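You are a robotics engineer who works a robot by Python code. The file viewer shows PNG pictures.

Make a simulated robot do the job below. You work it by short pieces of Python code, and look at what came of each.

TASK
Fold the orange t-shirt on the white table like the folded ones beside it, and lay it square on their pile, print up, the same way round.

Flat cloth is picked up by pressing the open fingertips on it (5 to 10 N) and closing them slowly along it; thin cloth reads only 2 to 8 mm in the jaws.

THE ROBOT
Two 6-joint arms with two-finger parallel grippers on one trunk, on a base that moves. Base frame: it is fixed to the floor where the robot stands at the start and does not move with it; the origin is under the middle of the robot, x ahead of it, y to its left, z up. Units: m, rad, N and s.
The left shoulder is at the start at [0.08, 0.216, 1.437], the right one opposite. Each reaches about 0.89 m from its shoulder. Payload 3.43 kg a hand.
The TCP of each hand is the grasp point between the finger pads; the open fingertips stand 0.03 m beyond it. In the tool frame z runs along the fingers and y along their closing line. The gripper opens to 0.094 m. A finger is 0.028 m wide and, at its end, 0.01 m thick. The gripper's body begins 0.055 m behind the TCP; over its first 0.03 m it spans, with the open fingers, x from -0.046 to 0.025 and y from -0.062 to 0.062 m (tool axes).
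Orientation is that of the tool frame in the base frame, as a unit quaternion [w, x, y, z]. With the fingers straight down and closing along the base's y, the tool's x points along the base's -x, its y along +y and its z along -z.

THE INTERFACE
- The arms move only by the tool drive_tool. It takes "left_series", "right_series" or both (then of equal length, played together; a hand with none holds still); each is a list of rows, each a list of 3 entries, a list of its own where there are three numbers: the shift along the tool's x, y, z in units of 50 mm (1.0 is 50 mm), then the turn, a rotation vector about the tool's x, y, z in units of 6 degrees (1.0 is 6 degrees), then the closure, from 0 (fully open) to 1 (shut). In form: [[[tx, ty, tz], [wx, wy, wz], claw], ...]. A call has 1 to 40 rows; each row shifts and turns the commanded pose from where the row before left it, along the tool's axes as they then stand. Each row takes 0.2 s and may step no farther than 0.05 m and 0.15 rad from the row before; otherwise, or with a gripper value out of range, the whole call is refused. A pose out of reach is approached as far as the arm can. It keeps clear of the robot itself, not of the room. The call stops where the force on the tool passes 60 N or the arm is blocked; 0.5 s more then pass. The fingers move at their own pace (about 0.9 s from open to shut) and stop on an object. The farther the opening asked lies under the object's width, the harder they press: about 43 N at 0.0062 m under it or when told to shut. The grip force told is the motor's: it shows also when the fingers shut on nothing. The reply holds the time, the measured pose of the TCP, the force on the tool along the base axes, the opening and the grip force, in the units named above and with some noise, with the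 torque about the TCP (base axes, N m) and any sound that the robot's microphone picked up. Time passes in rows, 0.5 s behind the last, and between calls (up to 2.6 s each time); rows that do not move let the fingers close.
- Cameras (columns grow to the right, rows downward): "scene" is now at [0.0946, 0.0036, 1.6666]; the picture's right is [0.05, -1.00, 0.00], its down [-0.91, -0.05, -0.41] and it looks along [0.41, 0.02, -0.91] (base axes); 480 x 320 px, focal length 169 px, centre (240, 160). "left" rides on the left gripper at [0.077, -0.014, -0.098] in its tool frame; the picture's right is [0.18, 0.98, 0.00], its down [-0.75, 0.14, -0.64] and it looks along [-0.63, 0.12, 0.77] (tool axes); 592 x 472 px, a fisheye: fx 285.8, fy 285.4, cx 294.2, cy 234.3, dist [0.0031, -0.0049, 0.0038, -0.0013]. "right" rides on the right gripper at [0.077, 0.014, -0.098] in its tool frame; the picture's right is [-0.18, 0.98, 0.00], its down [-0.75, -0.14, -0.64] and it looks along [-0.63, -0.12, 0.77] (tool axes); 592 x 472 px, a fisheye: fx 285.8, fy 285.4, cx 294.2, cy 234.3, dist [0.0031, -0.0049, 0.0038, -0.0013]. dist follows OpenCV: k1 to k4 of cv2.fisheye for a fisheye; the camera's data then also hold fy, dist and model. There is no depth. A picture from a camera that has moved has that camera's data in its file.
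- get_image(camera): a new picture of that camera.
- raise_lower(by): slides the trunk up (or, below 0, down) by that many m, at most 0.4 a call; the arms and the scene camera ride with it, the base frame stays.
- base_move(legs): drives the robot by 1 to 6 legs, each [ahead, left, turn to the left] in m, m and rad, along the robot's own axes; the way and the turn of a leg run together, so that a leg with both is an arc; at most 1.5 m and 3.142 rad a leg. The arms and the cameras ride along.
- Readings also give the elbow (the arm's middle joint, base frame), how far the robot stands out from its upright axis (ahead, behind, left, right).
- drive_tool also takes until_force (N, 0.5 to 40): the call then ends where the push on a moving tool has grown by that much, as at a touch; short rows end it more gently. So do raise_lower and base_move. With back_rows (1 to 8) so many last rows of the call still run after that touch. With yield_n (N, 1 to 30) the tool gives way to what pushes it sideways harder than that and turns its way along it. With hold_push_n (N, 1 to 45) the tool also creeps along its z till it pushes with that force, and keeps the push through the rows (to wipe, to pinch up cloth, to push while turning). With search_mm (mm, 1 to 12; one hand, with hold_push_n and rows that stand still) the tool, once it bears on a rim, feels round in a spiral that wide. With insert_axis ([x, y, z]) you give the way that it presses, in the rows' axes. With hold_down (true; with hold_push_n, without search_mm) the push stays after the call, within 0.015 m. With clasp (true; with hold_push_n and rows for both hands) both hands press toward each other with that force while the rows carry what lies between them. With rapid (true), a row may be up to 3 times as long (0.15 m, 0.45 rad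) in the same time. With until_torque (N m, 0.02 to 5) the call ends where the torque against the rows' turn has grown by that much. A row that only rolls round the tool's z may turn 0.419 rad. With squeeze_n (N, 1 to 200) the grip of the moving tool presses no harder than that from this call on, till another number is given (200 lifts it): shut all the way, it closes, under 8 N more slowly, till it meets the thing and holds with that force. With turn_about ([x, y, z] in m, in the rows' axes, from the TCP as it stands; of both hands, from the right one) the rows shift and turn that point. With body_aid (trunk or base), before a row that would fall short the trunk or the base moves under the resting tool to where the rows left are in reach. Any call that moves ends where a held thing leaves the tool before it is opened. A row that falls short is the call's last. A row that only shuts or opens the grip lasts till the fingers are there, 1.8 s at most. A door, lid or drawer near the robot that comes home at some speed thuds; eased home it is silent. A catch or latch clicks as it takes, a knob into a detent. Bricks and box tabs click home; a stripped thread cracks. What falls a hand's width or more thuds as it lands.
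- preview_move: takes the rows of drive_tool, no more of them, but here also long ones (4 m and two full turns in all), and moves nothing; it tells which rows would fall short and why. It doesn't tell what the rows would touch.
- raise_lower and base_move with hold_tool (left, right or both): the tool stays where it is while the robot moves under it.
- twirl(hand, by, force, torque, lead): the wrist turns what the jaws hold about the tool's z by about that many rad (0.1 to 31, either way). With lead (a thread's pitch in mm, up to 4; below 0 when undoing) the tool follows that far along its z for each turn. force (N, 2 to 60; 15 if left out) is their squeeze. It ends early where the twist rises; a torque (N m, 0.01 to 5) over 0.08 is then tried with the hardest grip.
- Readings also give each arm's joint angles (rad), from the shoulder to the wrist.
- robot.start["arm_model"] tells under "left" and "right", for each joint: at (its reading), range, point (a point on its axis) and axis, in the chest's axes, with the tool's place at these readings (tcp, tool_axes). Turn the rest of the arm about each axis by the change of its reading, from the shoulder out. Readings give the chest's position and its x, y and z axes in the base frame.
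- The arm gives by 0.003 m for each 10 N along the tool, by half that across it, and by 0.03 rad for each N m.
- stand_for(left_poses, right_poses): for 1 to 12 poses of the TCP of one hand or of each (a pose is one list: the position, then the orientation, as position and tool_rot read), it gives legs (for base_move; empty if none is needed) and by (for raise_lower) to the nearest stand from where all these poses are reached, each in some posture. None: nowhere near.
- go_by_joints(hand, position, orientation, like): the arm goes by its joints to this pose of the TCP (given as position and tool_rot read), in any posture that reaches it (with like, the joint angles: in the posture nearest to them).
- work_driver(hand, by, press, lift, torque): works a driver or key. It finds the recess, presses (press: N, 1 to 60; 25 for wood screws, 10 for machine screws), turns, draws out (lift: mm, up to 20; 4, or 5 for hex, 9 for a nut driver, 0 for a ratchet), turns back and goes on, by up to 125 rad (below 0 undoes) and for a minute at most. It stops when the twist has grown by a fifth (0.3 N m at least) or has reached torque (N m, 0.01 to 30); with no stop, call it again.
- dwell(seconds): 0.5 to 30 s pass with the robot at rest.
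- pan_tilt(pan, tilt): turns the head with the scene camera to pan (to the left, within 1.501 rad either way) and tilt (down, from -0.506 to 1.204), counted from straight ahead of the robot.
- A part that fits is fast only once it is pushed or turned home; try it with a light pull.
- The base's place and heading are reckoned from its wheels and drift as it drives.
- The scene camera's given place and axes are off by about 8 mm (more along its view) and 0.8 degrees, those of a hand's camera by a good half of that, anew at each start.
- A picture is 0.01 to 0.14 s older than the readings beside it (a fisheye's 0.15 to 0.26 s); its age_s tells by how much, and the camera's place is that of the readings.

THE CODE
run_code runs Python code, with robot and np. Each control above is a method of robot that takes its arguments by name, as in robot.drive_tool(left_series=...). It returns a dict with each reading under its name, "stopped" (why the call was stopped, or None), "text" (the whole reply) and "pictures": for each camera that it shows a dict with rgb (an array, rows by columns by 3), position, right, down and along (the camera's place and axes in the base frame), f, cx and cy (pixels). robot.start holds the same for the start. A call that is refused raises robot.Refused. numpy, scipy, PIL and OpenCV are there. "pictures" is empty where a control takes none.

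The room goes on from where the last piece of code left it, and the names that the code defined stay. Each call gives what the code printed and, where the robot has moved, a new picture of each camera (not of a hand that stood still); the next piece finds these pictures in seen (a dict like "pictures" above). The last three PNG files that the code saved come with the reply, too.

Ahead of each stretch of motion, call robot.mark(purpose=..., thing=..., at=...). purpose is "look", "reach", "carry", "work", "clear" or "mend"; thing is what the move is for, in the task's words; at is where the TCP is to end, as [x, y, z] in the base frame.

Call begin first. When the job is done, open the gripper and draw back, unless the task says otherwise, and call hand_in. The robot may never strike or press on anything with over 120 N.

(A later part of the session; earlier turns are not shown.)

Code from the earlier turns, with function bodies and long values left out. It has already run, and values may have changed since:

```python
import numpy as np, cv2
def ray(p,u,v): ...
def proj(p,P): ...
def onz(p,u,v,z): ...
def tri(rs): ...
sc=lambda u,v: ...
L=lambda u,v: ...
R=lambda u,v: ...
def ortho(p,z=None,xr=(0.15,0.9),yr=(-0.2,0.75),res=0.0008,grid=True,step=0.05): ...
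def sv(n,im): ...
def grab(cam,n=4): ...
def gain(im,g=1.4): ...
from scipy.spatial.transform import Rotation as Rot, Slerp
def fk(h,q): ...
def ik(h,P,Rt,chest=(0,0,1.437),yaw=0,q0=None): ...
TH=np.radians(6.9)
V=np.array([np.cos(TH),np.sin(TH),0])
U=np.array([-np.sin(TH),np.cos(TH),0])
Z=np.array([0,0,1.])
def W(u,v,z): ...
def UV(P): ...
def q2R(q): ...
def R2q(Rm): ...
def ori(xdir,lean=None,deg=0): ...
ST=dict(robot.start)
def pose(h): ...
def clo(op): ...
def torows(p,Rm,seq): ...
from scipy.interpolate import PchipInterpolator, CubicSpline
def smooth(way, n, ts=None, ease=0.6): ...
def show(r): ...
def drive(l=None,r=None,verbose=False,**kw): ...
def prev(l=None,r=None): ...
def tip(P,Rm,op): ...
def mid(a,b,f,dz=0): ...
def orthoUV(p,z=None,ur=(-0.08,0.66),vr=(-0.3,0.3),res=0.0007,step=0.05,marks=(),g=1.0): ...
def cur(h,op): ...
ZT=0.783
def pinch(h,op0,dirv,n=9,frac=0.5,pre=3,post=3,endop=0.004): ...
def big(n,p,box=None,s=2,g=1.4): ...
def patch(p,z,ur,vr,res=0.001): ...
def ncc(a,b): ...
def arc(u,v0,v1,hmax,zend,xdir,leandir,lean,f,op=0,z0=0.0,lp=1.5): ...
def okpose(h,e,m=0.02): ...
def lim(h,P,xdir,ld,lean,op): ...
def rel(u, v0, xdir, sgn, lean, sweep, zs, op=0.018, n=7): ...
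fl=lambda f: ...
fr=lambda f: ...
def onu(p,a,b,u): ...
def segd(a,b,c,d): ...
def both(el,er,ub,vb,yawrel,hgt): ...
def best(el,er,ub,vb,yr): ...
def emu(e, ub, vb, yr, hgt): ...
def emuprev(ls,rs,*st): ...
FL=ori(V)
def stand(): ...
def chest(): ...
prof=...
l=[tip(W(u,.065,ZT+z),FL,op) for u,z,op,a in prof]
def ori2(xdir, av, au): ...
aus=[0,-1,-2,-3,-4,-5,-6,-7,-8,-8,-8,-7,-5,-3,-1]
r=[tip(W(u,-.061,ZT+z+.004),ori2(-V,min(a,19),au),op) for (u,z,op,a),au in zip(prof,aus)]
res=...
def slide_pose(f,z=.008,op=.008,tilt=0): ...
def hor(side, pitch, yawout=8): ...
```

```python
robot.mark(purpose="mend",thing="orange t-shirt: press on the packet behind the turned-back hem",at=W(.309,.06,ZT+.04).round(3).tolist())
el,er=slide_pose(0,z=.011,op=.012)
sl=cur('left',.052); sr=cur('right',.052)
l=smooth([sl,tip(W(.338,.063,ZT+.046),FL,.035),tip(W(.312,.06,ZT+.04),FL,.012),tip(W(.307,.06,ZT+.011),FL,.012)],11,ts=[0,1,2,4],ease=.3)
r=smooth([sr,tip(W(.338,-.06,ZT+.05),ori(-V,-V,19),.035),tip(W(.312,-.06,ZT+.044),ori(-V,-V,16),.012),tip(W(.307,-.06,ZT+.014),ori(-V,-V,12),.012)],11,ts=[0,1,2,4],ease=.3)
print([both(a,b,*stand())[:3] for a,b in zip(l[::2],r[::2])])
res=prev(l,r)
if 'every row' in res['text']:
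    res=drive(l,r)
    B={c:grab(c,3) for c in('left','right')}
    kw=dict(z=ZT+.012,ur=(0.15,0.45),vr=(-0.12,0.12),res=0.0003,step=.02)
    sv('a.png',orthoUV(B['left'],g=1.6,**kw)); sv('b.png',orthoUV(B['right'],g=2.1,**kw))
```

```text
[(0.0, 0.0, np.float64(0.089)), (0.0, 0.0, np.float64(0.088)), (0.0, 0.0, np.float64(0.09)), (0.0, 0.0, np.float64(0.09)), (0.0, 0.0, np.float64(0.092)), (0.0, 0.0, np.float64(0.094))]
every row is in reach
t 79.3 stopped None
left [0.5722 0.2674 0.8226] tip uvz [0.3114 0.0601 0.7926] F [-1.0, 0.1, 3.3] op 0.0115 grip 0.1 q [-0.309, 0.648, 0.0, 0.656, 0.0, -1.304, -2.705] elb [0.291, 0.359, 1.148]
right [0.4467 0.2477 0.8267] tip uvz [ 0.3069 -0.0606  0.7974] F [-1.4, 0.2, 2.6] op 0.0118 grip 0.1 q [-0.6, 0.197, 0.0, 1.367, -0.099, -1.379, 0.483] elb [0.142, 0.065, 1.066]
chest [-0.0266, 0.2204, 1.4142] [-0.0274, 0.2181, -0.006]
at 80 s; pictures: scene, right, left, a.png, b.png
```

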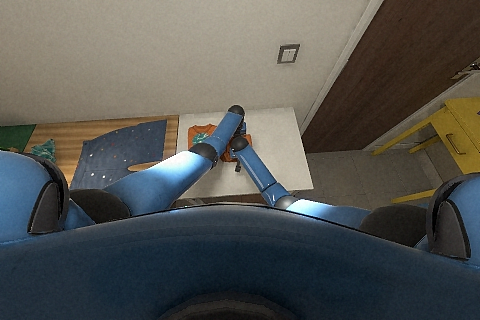

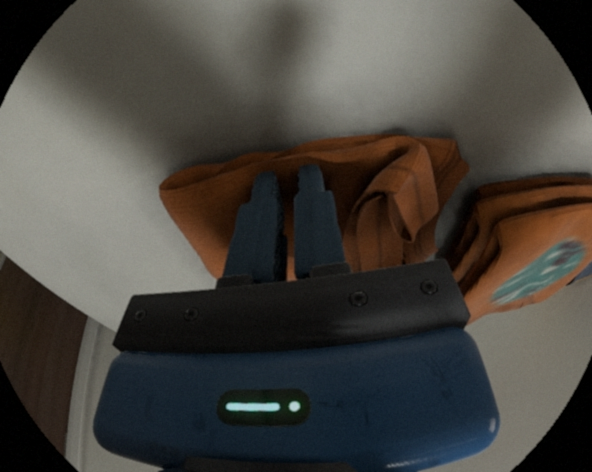

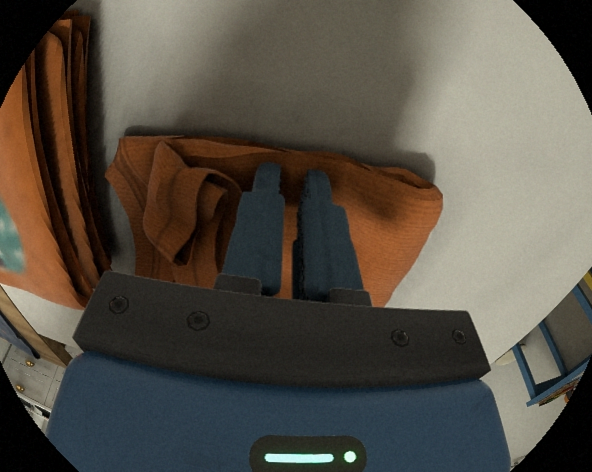

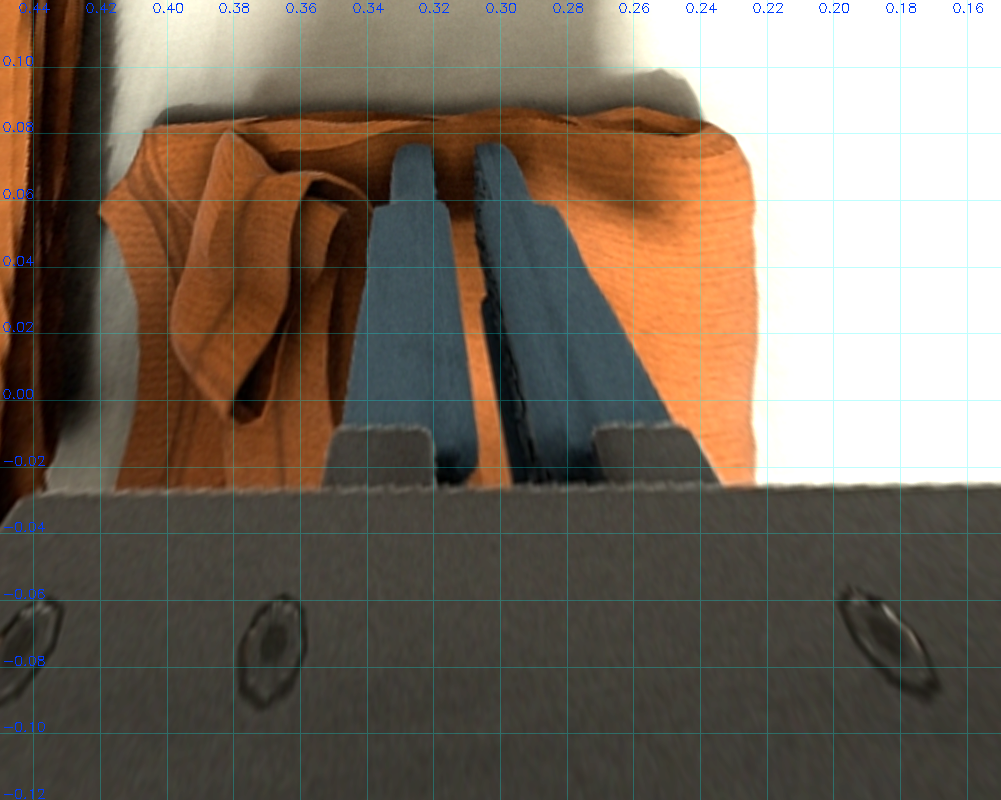

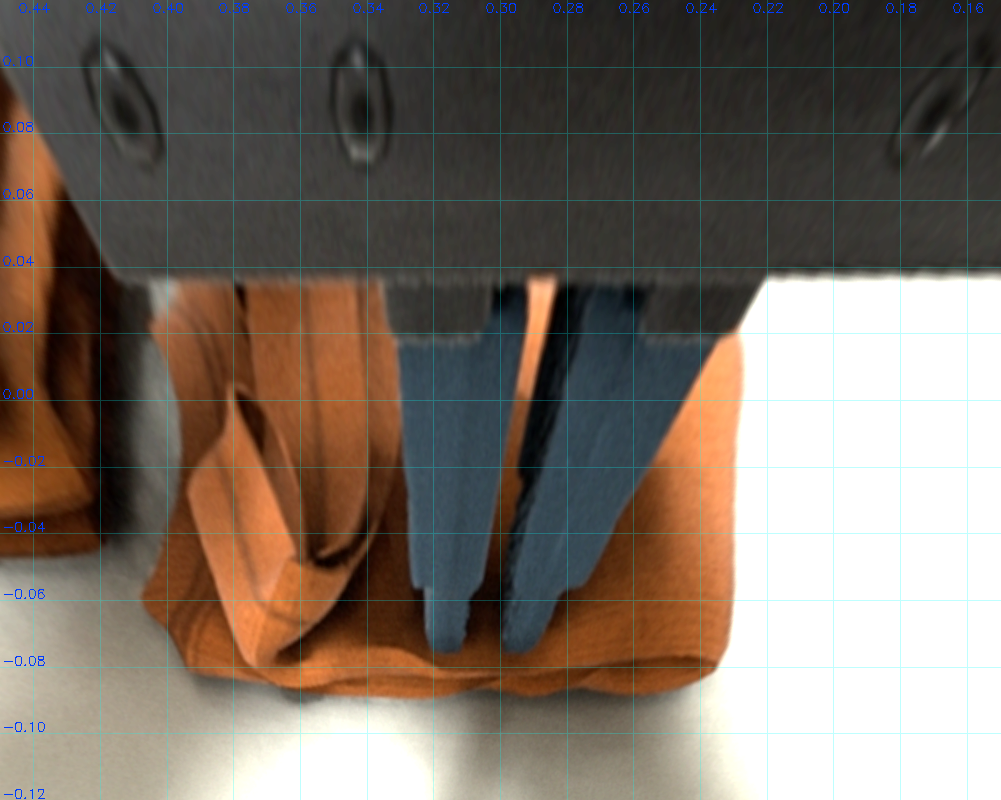

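```python
robot.mark(purpose="carry",thing="orange t-shirt: slide the folded packet to the table's front edge",at=W(.395,-.197,ZT+.04).round(3).tolist())
def rel_path(fs):
    # keep each hand's present offset from the planned path
    a=slide_pose(F_NOW,op=.012); dl=pose('left')[0]-a[0][0]; dr=pose('right')[0]-a[1][0]
    ls=[];rs=[]
    for f in fs:
        el,er=slide_pose(f,op=.012); ls.append((el[0]+dl,el[1],el[2])); rs.append((er[0]+dr,er[1],er[2]))
    return ls,rs
F_NOW=0
l,r=rel_path([0,0]+list(np.linspace(0,.55,12)[1:]))
res=prev(l,r)
if 'every row' in res['text']:
    res=drive(l,r,hold_push_n=4); F_NOW=.55
    B={c:grab(c,3) for c in('left','right','scene')}
    kw=dict(z=ZT+.012,ur=(0.12,0.48),vr=(-0.28,0.06),res=0.0004,step=.02)
    sv('a.png',orthoUV(B['left'],g=1.5,**kw)); sv('b.png',orthoUV(B['right'],g=2.0,**kw)); sv('c.png',orthoUV(B['scene'],z=ZT+.012))
```

```text
every row is in reach
t 83.3 stopped None
left [0.4461 0.2782 0.8217] tip uvz [ 0.3366 -0.0646  0.7917] F [1.9, -0.7, 2.6] op 0.0115 grip 0.1 q [-0.361, 0.197, 0.0, 1.365, 0.031, -1.574, -1.937] elb [0.155, 0.397, 1.066]
right [0.3648 0.1814 0.8194] tip uvz [ 0.2536 -0.1532  0.7897] F [-0.2, 1.7, 6.5] op 0.0118 grip 0.1 q [-0.494, -0.061, 0.0, 1.66, 0.045, -1.475, -0.354] elb [0.066, 0.012, 1.05]
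chest [-0.0271, 0.2207, 1.4142] [-0.0274, 0.2181, -0.006]
at 84 s; pictures: scene, right, left, a.png, b.png, c.png
```

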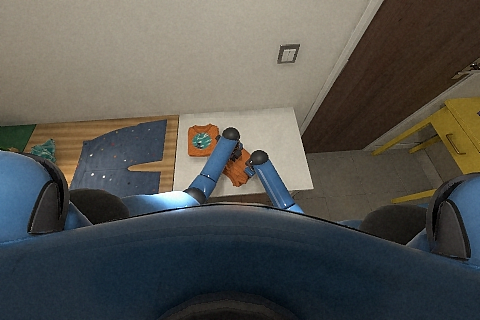

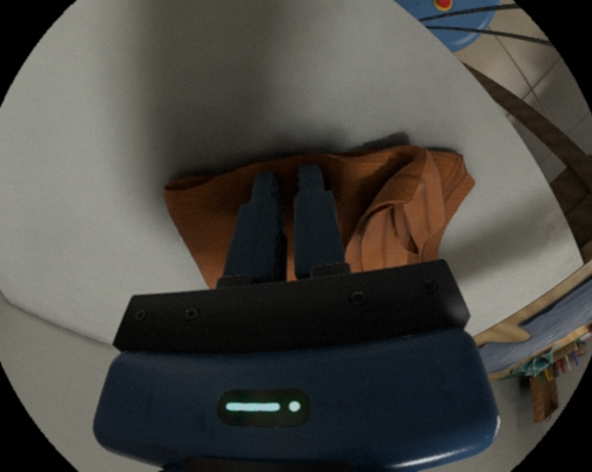

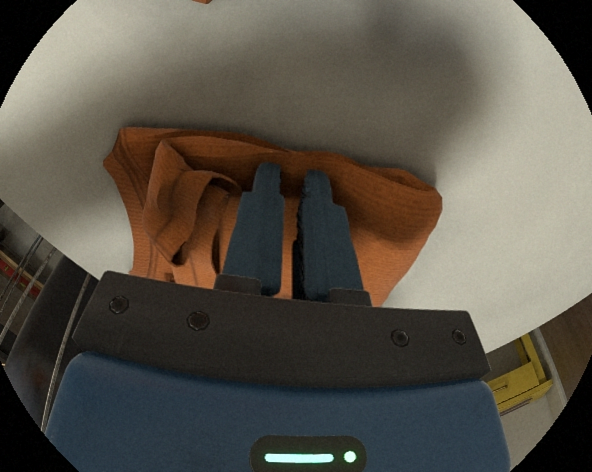

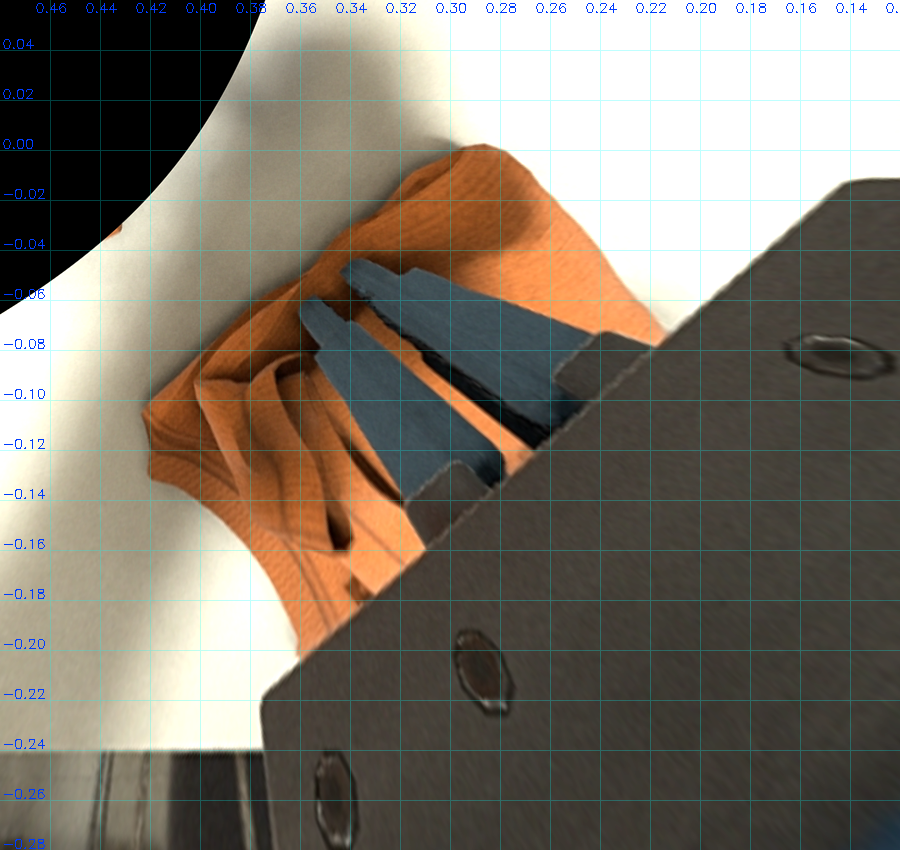

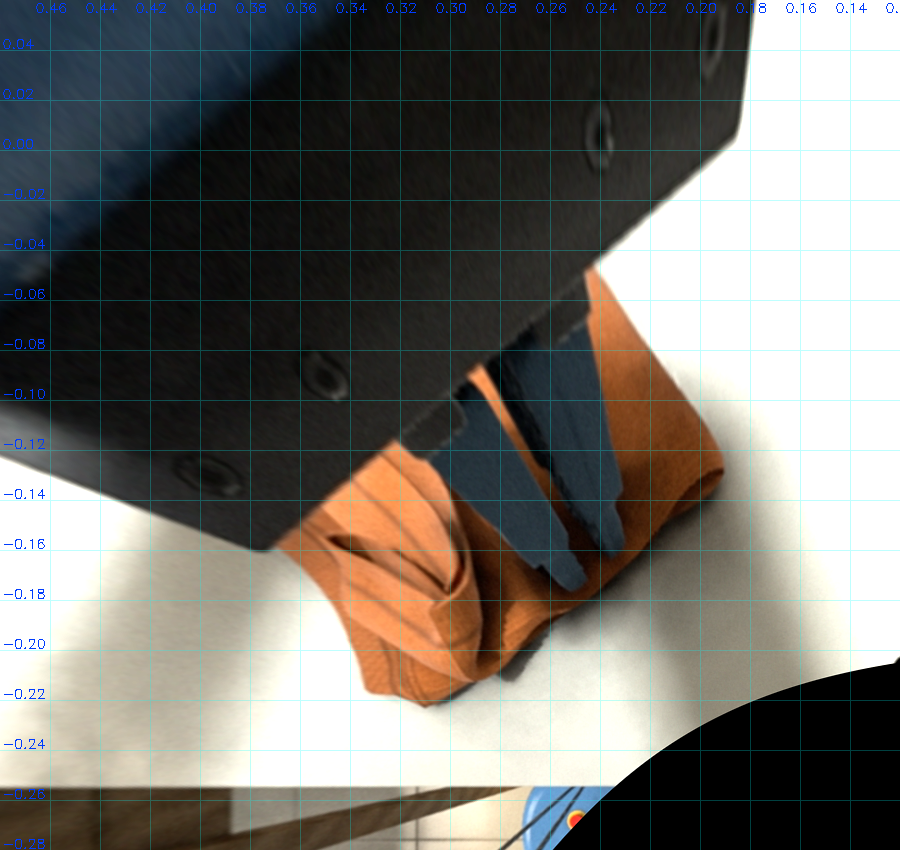

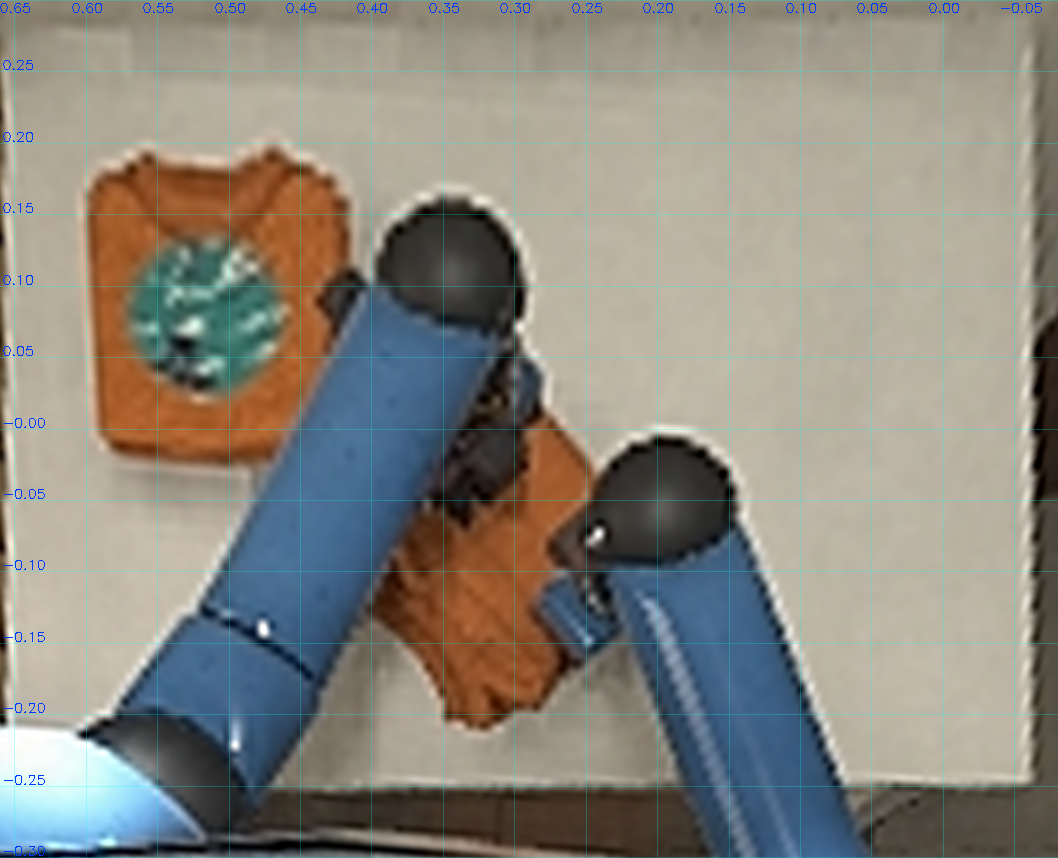

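```python
l,r=rel_path(list(np.linspace(.55,1,11)[1:])+[1])
res=prev(l,r)
if 'every row' in res['text']:
    res=drive(l,r,hold_push_n=4); F_NOW=1
    B={c:grab(c,3) for c in('left','right','scene')}
    kw=dict(z=ZT+.006,ur=(0.2,0.48),vr=(-0.35,-0.07),res=0.0003,step=.02)
    sv('a.png',orthoUV(B['left'],g=1.5,**kw)); sv('b.png',orthoUV(B['right'],g=2.0,**kw)); sv('c.png',orthoUV(B['scene'],z=ZT+.012))
```

```text
every row is in reach
t 89.5 stopped None
left [0.3064 0.3234 0.8202] tip uvz [ 0.3967 -0.197   0.7903] F [1.9, 0.3, 4.8] op 0.0115 grip 0.2 q [-0.367, -0.241, 0.0, 1.838, 0.066, -1.559, -1.075] elb [0.007, 0.454, 1.054]
right [0.3228 0.1972 0.8213] tip uvz [ 0.2736 -0.196   0.7914] F [0.5, 0.0, 3.2] op 0.0118 grip 0.1 q [-0.588, -0.08, 0.0, 1.691, 0.058, -1.585, -1.103] elb [0.059, 0.009, 1.05]
chest [-0.0268, 0.2205, 1.4141] [-0.0274, 0.2181, -0.006]
at 90 s; pictures: scene, right, left, a.png, b.png, c.png
```

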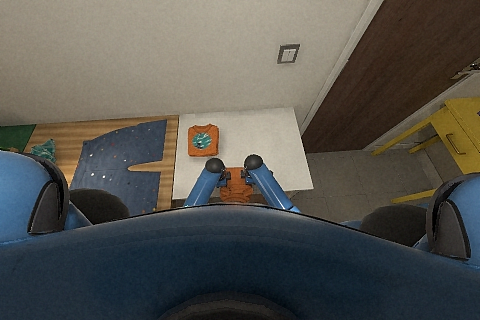

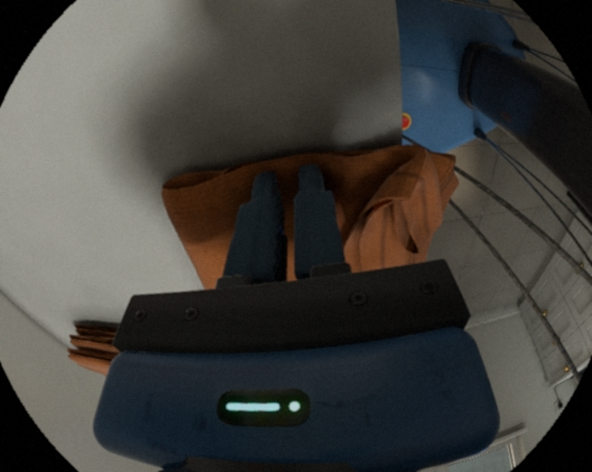

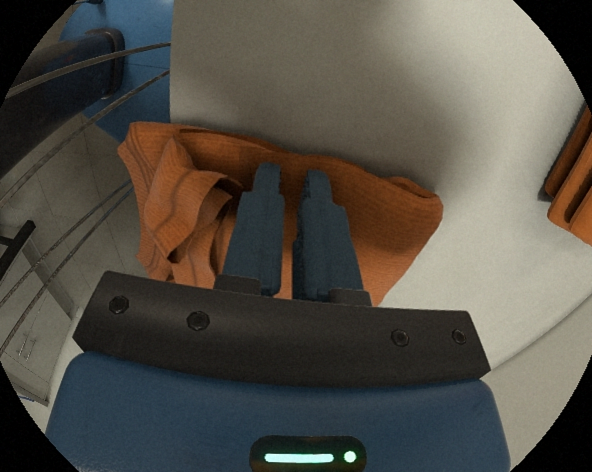

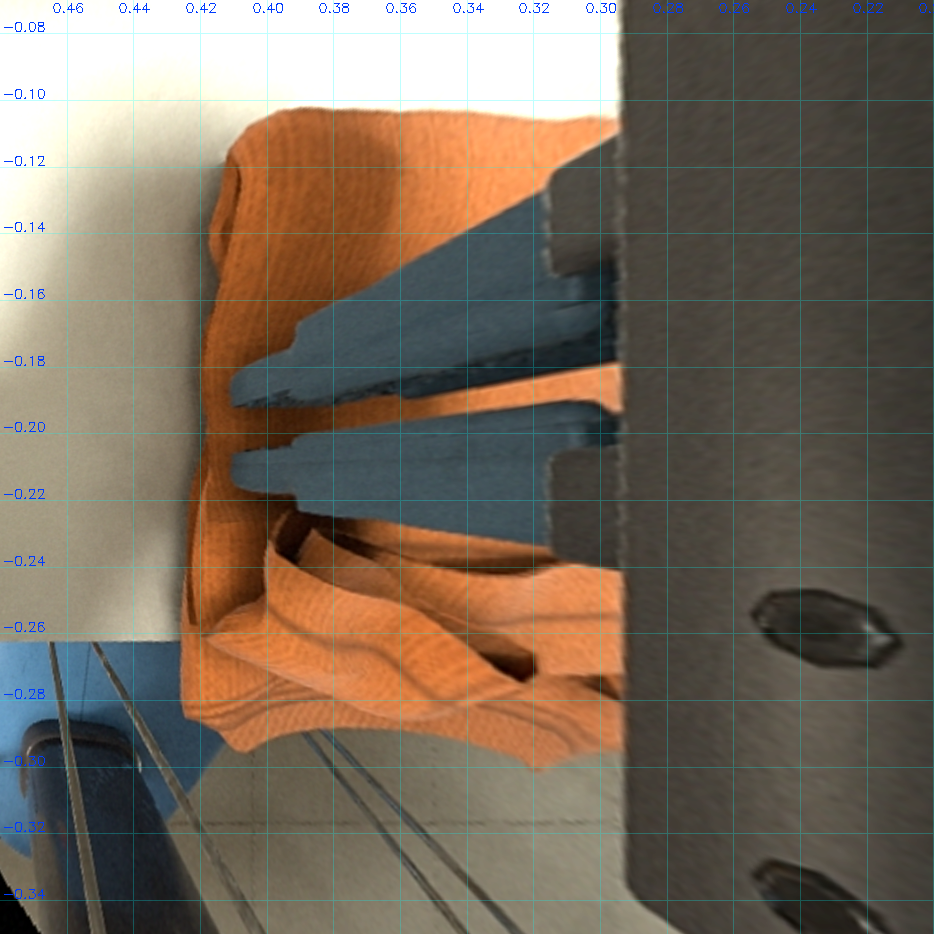

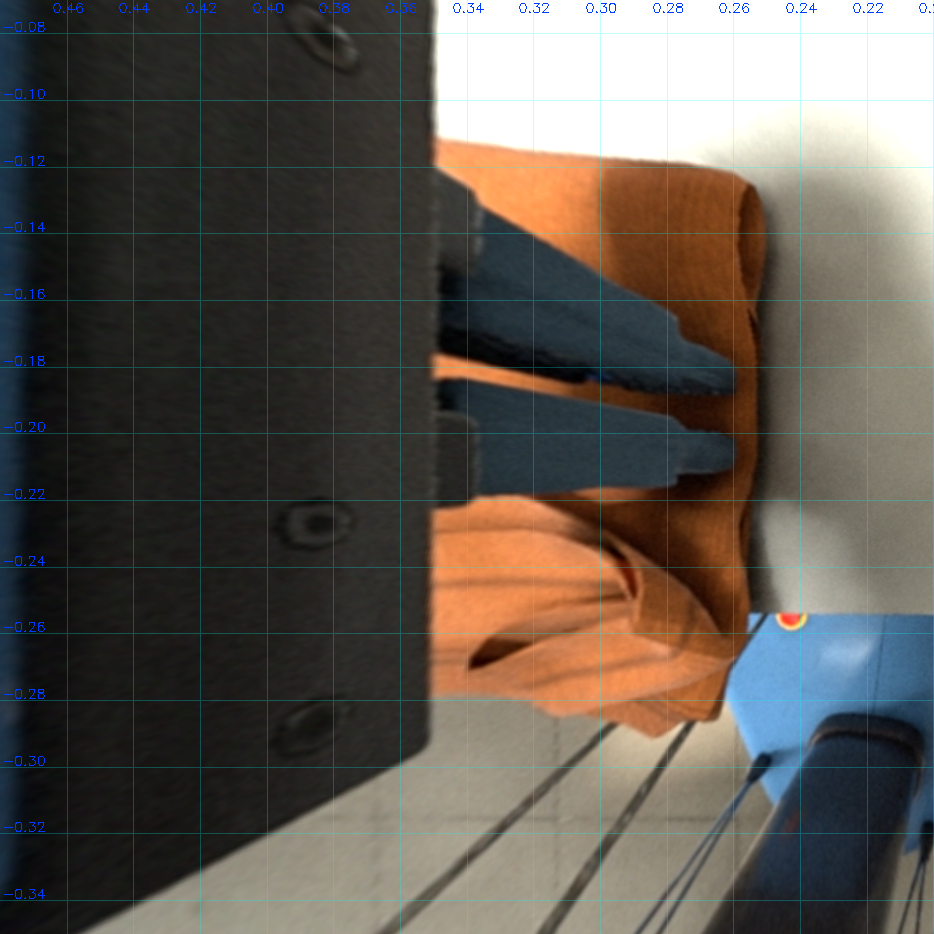

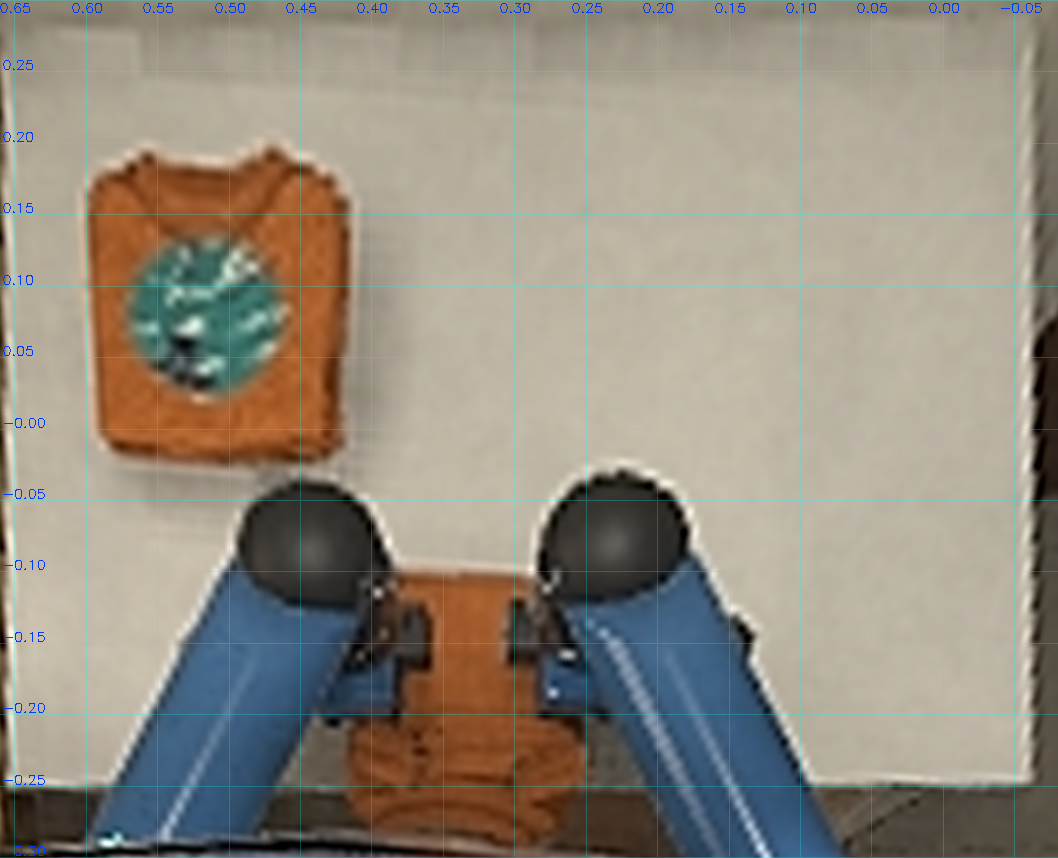

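```python
robot.mark(purpose="mend",thing="orange t-shirt: unroll the turned-back hem",at=W(.397,-.235,ZT+.045).round(3).tolist())
def spread(h,op0,ops,tilts,dz=-0.0005):
    p,Rm=pose(h); e=Rm[:,1]*np.sign(Rm[:,1]@V)
    Pt=p+0.03*Rm[:,2]+(op0/2+.005)*e+dz*Z; s=[]
    for op,t in zip(ops,tilts):
        Rn=Rot.from_rotvec(np.cross(Z,V)*np.radians(t)).as_matrix()@Rm; en=Rn[:,1]*np.sign(Rn[:,1]@V)
        s.append(tip(Pt-(op/2+.005)*en,Rn,op))
    return s
ops=[.012,.012]+list(np.linspace(.012,.09,13)[1:])+[.09]; tl=[3,6]+[6]*13
l=spread('left',.012,ops,tl); r=spread('right',.012,ops,tl)
print([both(a,b,*stand())[:3] for a,b in zip(l[::4],r[::4])])
res=prev(l,r)
if 'every row' in res['text']:
    res=drive(l,r)
    B={c:grab(c,3) for c in('left','right','scene')}
    kw=dict(z=ZT+.006,ur=(0.2,0.48),vr=(-0.35,-0.07),res=0.0003,step=.02)
    sv('a.png',orthoUV(B['left'],g=1.5,**kw)); sv('b.png',orthoUV(B['right'],g=2.0,**kw))
```

```text
[(0.0, 0.0, np.float64(0.136)), (0.0, 0.0, np.float64(0.135)), (0.0, 0.0, np.float64(0.135)), (0.0, 0.0, np.float64(0.135))]
every row is in reach
t 92.7 stopped None
left [0.2726 0.3192 0.8247] tip uvz [ 0.3965 -0.2342  0.7949] F [1.7, -0.1, 4.1] op 0.0896 grip 0.7 q [-0.389, -0.274, 0.0, 1.876, 0.119, -1.651, -1.047] elb [-0.003, 0.46, 1.055]
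right [0.2879 0.193  0.8257] tip uvz [ 0.2736 -0.2342  0.7959] F [-0.5, -0.7, 5.1] op 0.0902 grip 0.0 q [-0.609, -0.117, 0.0, 1.738, 0.106, -1.684, -1.072] elb [0.048, 0.001, 1.05]
chest [-0.0264, 0.2206, 1.4141] [-0.0274, 0.2181, -0.006]
at 94 s; pictures: scene, right, left, a.png, b.png
```

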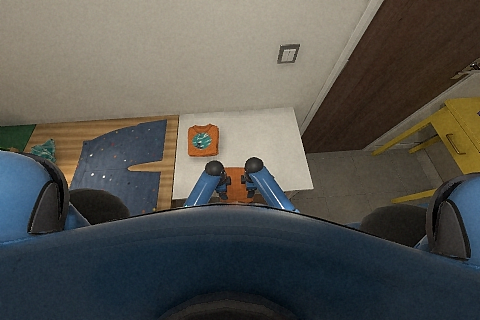

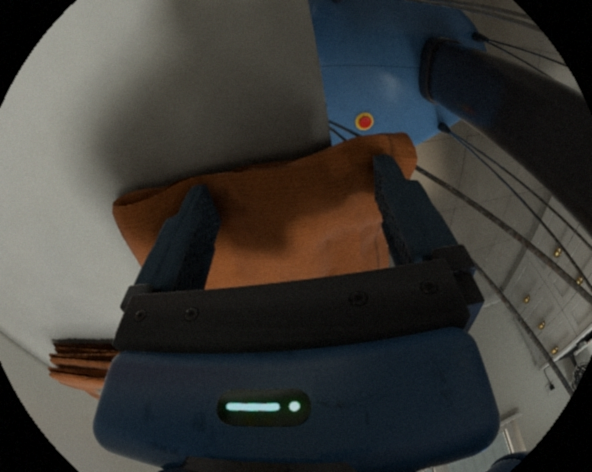

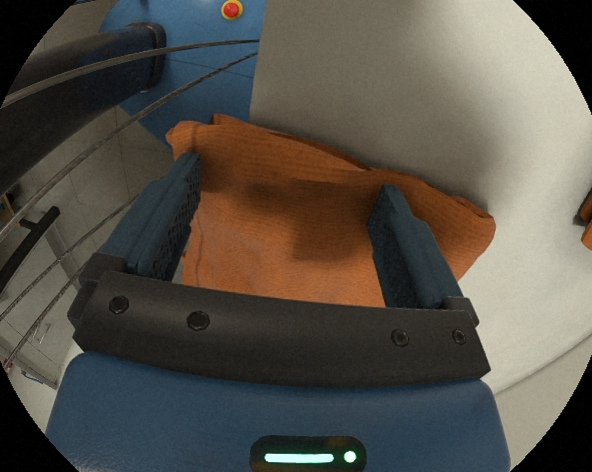

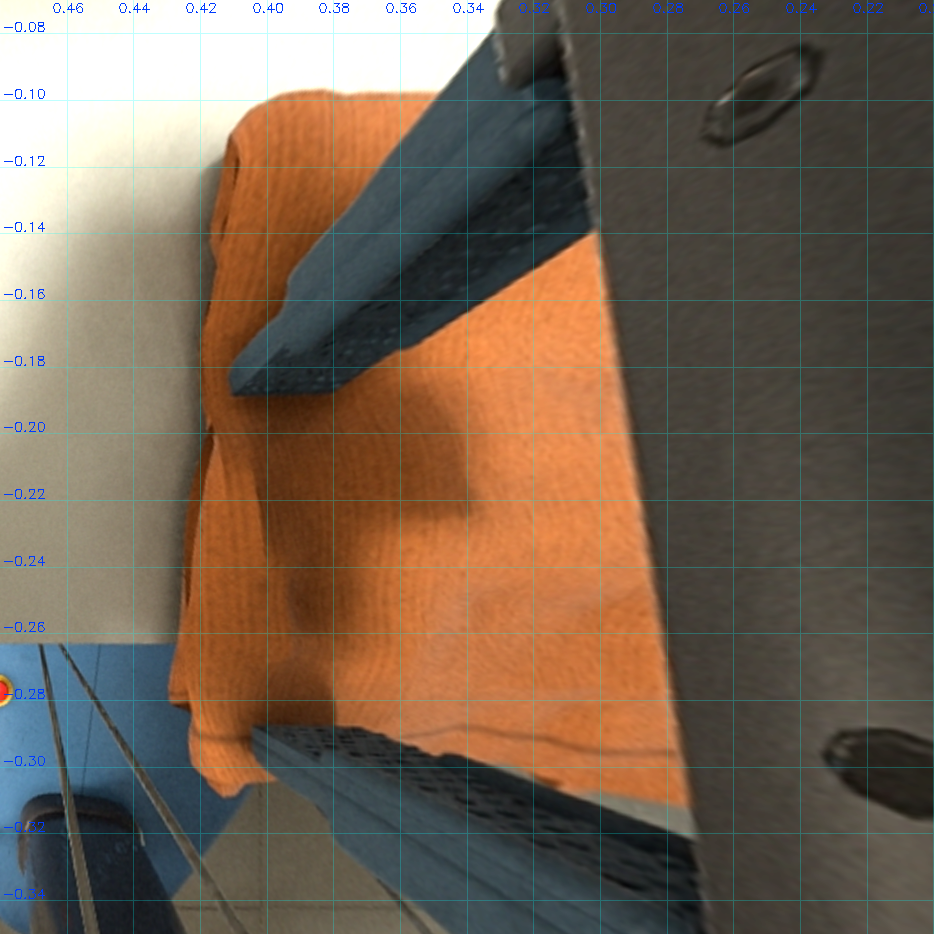

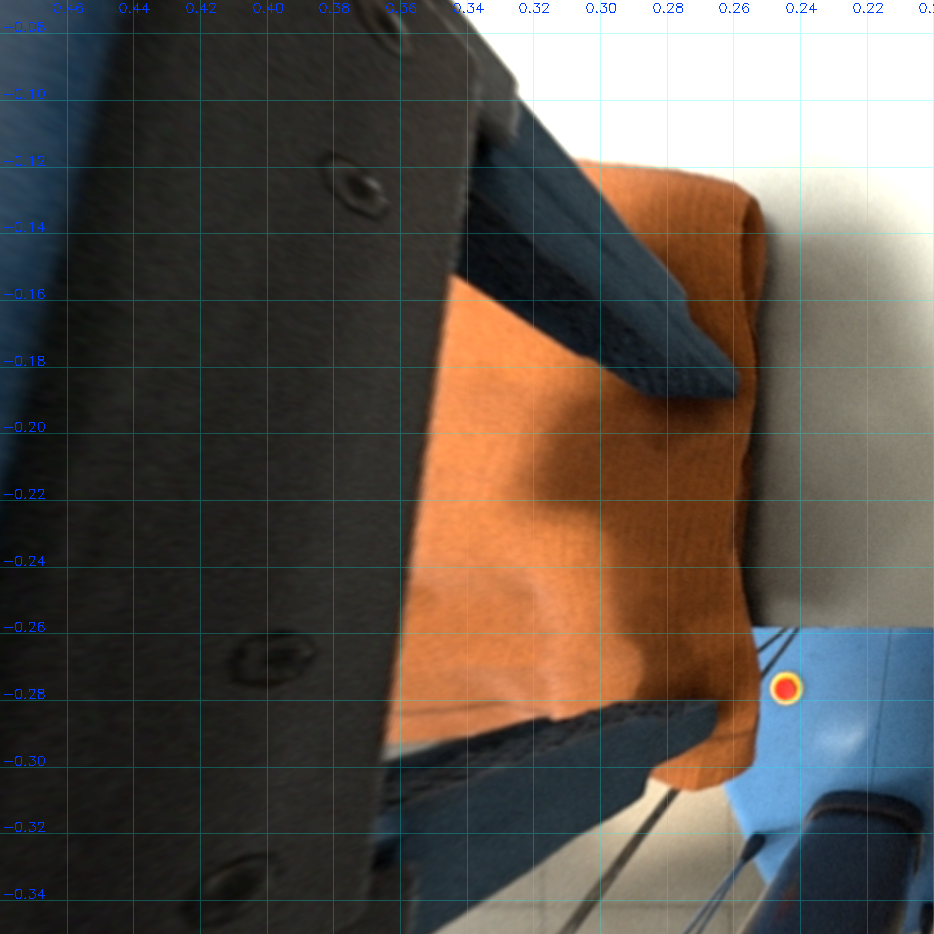

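```python
G0={c:grab(c,3) for c in('left','right','scene')}
kw=dict(z=0.0,ur=(-0.5,1.2),vr=(-1.7,-0.3),res=0.0025,step=.2)
sv('a.png',np.hstack([orthoUV(G0['left'],g=1.8,**kw),orthoUV(G0['right'],g=2.4,**kw)]))
print(stand())
def vert(side,lv,out=3):
    s=1 if side=='left' else -1
    Rm=ori(s*U,V,lv) if lv else ori(s*U)
    return Rot.from_rotvec(Rm[:,1]*np.radians(-out)).as_matrix()@Rm
for yr in(0,5,10):
  for hgt in(1.24,1.28,1.32):
    out=[]
    for v,z,lv in[(-.07,1.01,-45),(-.02,.97,-35),(.06,.90,-15),(.12,.865,0),(.12,.865,8),(.165,.87,0)]:
        a=both(tip(W(.567,v,z),vert('left',lv),0),tip(W(.443,v,z),vert('right',lv),0),.338,-.54,yr,hgt); out.append((a[0],a[1],float(a[2])))
    print(yr,hgt,out)
```

```text
(np.float64(0.3368942532884691), np.float64(-0.5398364401383116), np.float64(-7.180747072716084), np.float64(1.4141))
0 1.24 [(0.03, 0.0, 0.133), (0.006, 0.0, 0.133), (0.01, 0.0, 0.133), (0.0, 0.0, 0.133), (0.005, 0.012, 0.133), (0.0, 0.019, 0.133)]
0 1.28 [(0.017, 0.0, 0.133), (0.0, 0.0, 0.133), (0.0, 0.0, 0.133), (0.0, 0.0, 0.133), (0.0, 0.018, 0.133), (0.0, 0.025, 0.133)]
0 1.32 [(0.0, 0.0, 0.133), (0.0, 0.0, 0.133), (0.0, 0.0, 0.133), (0.0, 0.007, 0.133), (0.0, 0.027, 0.133), (0.0, 0.033, 0.133)]
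5 1.24 [(0.013, 0.0, 0.133), (0.002, 0.0, 0.133), (0.004, 0.0, 0.133), (0.0, 0.0, 0.133), (0.0, 0.0, 0.133), (0.0, 0.005, 0.133)]
5 1.28 [(0.002, 0.0, 0.133), (0.0, 0.0, 0.133), (0.0, 0.0, 0.133), (0.0, 0.0, 0.133), (0.0, 0.005, 0.133), (0.0, 0.011, 0.133)]
5 1.32 [(0.0, 0.0, 0.133), (0.0, 0.0, 0.133), (0.0, 0.0, 0.133), (0.0, 0.0, 0.133), (0.0, 0.013, 0.133), (0.0, 0.019, 0.133)]
10 1.24 [(0.0, 0.0, 0.133), (0.0, 0.0, 0.133), (0.0, 0.0, 0.133), (0.0, 0.0, 0.133), (0.0, 0.0, 0.133), (0.0, 0.0, 0.133)]
10 1.28 [(0.0, 0.0, 0.133), (0.0, 0.0, 0.133), (0.0, 0.0, 0.133), (0.0, 0.0, 0.133), (0.0, 0.0, 0.133), (0.002, 0.0, 0.133)]
10 1.32 [(0.0, 0.0, 0.133), (0.0, 0.0, 0.133), (0.0, 0.0, 0.133), (0.0, 0.0, 0.133), (0.003, 0.0, 0.133), (0.01, 0.005, 0.133)]
at 96 s; pictures: a.png
```

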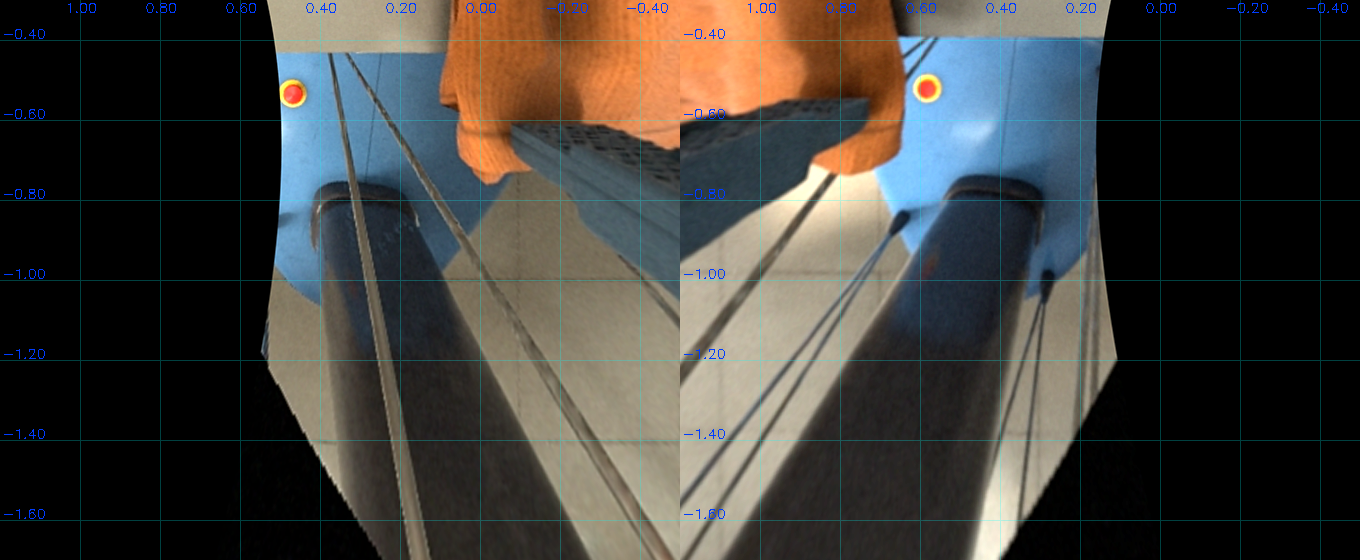

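```python
def plane(p,a,b):
    o,d1=ray(p,*a); _,d2=ray(p,*b); n=np.cross(d1,d2); n/=np.linalg.norm(n); return n,n@o
Lc=[plane(G0['left'],(258,41),(10,93)),plane(G0['left'],(257,53),(10,200))]
Rc=[plane(G0['right'],(416,167),(585,280)),plane(G0['right'],(440,215),(575,385))]
for i,a in enumerate(Lc):
    for j,b in enumerate(Rc):
        print(i,j,[UV(np.linalg.solve(np.array([a[0],b[0],Z]),[a[1],b[1],z])).round(2).tolist() for z in(.25,.5,.8,1.1)])
UL,UR=.400,.274
def grip_pose(side,v,z,op,pitch=4,yaw=6): return tip(W(UL if side=='left' else UR,v,z),hor(side,pitch,yaw),op)
S3=(.337,-.74,-7.2,1.28)
st={}
for h in('left','right'):
    p,Rm=pose(h); st[h]=(p+Z*(.12-.134)-0.2*V,Rm,.09)
ways={h:smooth([st[h],grip_pose(h,-.34,ZT+.002,.07)],16,ease=.5) for h in st}
for h in ways:
    q=ST[h+'_joint angles']; o=[]
    for e in ways[h]:
        q,err,pts=ik(h,e[0],e[1],W(S3[0],S3[1],S3[3]),TH+np.radians(S3[2]),q); o.append((round(err,3),q.round(1)[[0,1,3,4,5,6]].tolist()))
    print(h,o[::3])
emuprev([st['left']]+ways['left']+[grip_pose('left',-.265,ZT+.002,.07)],[st['right']]+ways['right']+[grip_pose('right',-.265,ZT+.002,.07)],*S3)
```

```text
0 0 [[0.42, -0.28, 0.25], [0.42, -0.39, 0.5], [0.43, -0.53, 0.8], [0.43, -0.66, 1.1]]
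0 1 [[0.41, -0.32, 0.25], [0.43, -0.37, 0.5], [0.44, -0.44, 0.8], [0.46, -0.5, 1.1]]
1 0 [[0.42, -0.28, 0.25], [0.4, -0.35, 0.5], [0.37, -0.44, 0.8], [0.34, -0.52, 1.1]]
1 1 [[0.41, -0.32, 0.25], [0.4, -0.35, 0.5], [0.39, -0.39, 0.8], [0.38, -0.44, 1.1]]
left [(0.0, [-0.4, -0.3, 2.2, 0.1, -2.0, -1.0]), (0.0, [-0.5, -0.4, 2.3, -0.1, -1.7, -1.0]), (0.0, [-0.7, -0.5, 2.3, -0.3, -1.3, -0.8]), (0.0, [-0.9, -0.6, 2.1, -0.8, -1.0, -0.4]), (0.0, [-1.0, -0.6, 1.9, -1.4, -1.0, 0.1]), (0.0, [-1.0, -0.5, 1.7, -1.7, -1.0, 0.4])]
right [(0.001, [-0.6, -0.1, 2.1, 0.1, -2.0, -1.0]), (0.0, [-0.7, -0.2, 2.2, -0.1, -1.7, -1.0]), (0.0, [-0.8, -0.4, 2.2, -0.3, -1.3, -0.9]), (0.0, [-0.9, -0.5, 2.1, -0.7, -0.9, -0.6]), (0.0, [-1.0, -0.5, 1.9, -1.3, -0.8, -0.0]), (0.0, [-1.0, -0.4, 1.7, -1.8, -0.8, 0.4])]
left hand would fall short: row 1 (row 1: joint 5 at its end (1 is at the shoulder); short by 0.007 m and 0.0 rad; another posture of the arm reaches the last pose; with body_aid the robot looks for a place from which the rows are in reach)
right hand would fall short: row 1 (row 1: joint 5 at its end (1 is at the shoulder); short by 0.016 m and 0.0 rad; another posture of the arm reaches the last pose; with body_aid the robot looks for a place from which the rows are in reach)
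at 96 s; pictures: scene
```

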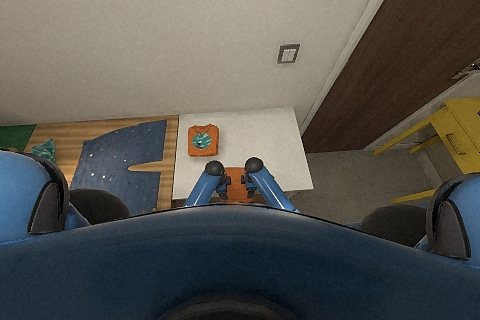

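```python
robot.mark(purpose="reach",thing="orange t-shirt: overhanging open end of the packet",at=grip_pose('left',-.34,ZT+.002,.07)[0].round(3).tolist())
ways={}
for h in('left','right'):
    p,Rm=pose(h); ways[h]=smooth([(p,Rm,.09),(p+Z*.03,Rm,.09),(p+Z*.085,vert(h,-4,4),.075)],7,ease=.5)
res=drive(ways['left'],ways['right'])
G1={c:grab(c,3) for c in('left','right','scene')}
kw=dict(z=ZT+.010,ur=(0.2,0.48),vr=(-0.35,-0.07),res=0.0003,step=.02)
sv('a.png',orthoUV(G1['left'],g=1.4,**kw)); sv('b.png',orthoUV(G1['right'],g=1.9,**kw))
```

```text
t 98.3 stopped None
left [0.2714 0.3189 0.9082] tip uvz [ 0.3969 -0.2305  0.8783] F [0.2, 0.4, -0.3] op 0.0745 grip 0.0 q [-0.478, -0.344, 0.0, 2.194, 0.014, -1.761, -0.963] elb [-0.023, 0.476, 1.061]
right [0.2885 0.1928 0.9101] tip uvz [ 0.2736 -0.2287  0.8802] F [-0.8, -0.3, 0.6] op 0.0753 grip 0.1 q [-0.66, -0.185, 0.0, 2.07, 0.028, -1.796, -1.031] elb [0.029, -0.014, 1.051]
chest [-0.0262, 0.2205, 1.4141] [-0.0274, 0.2181, -0.006]
at 98 s; pictures: scene, right, left, a.png, b.png
```

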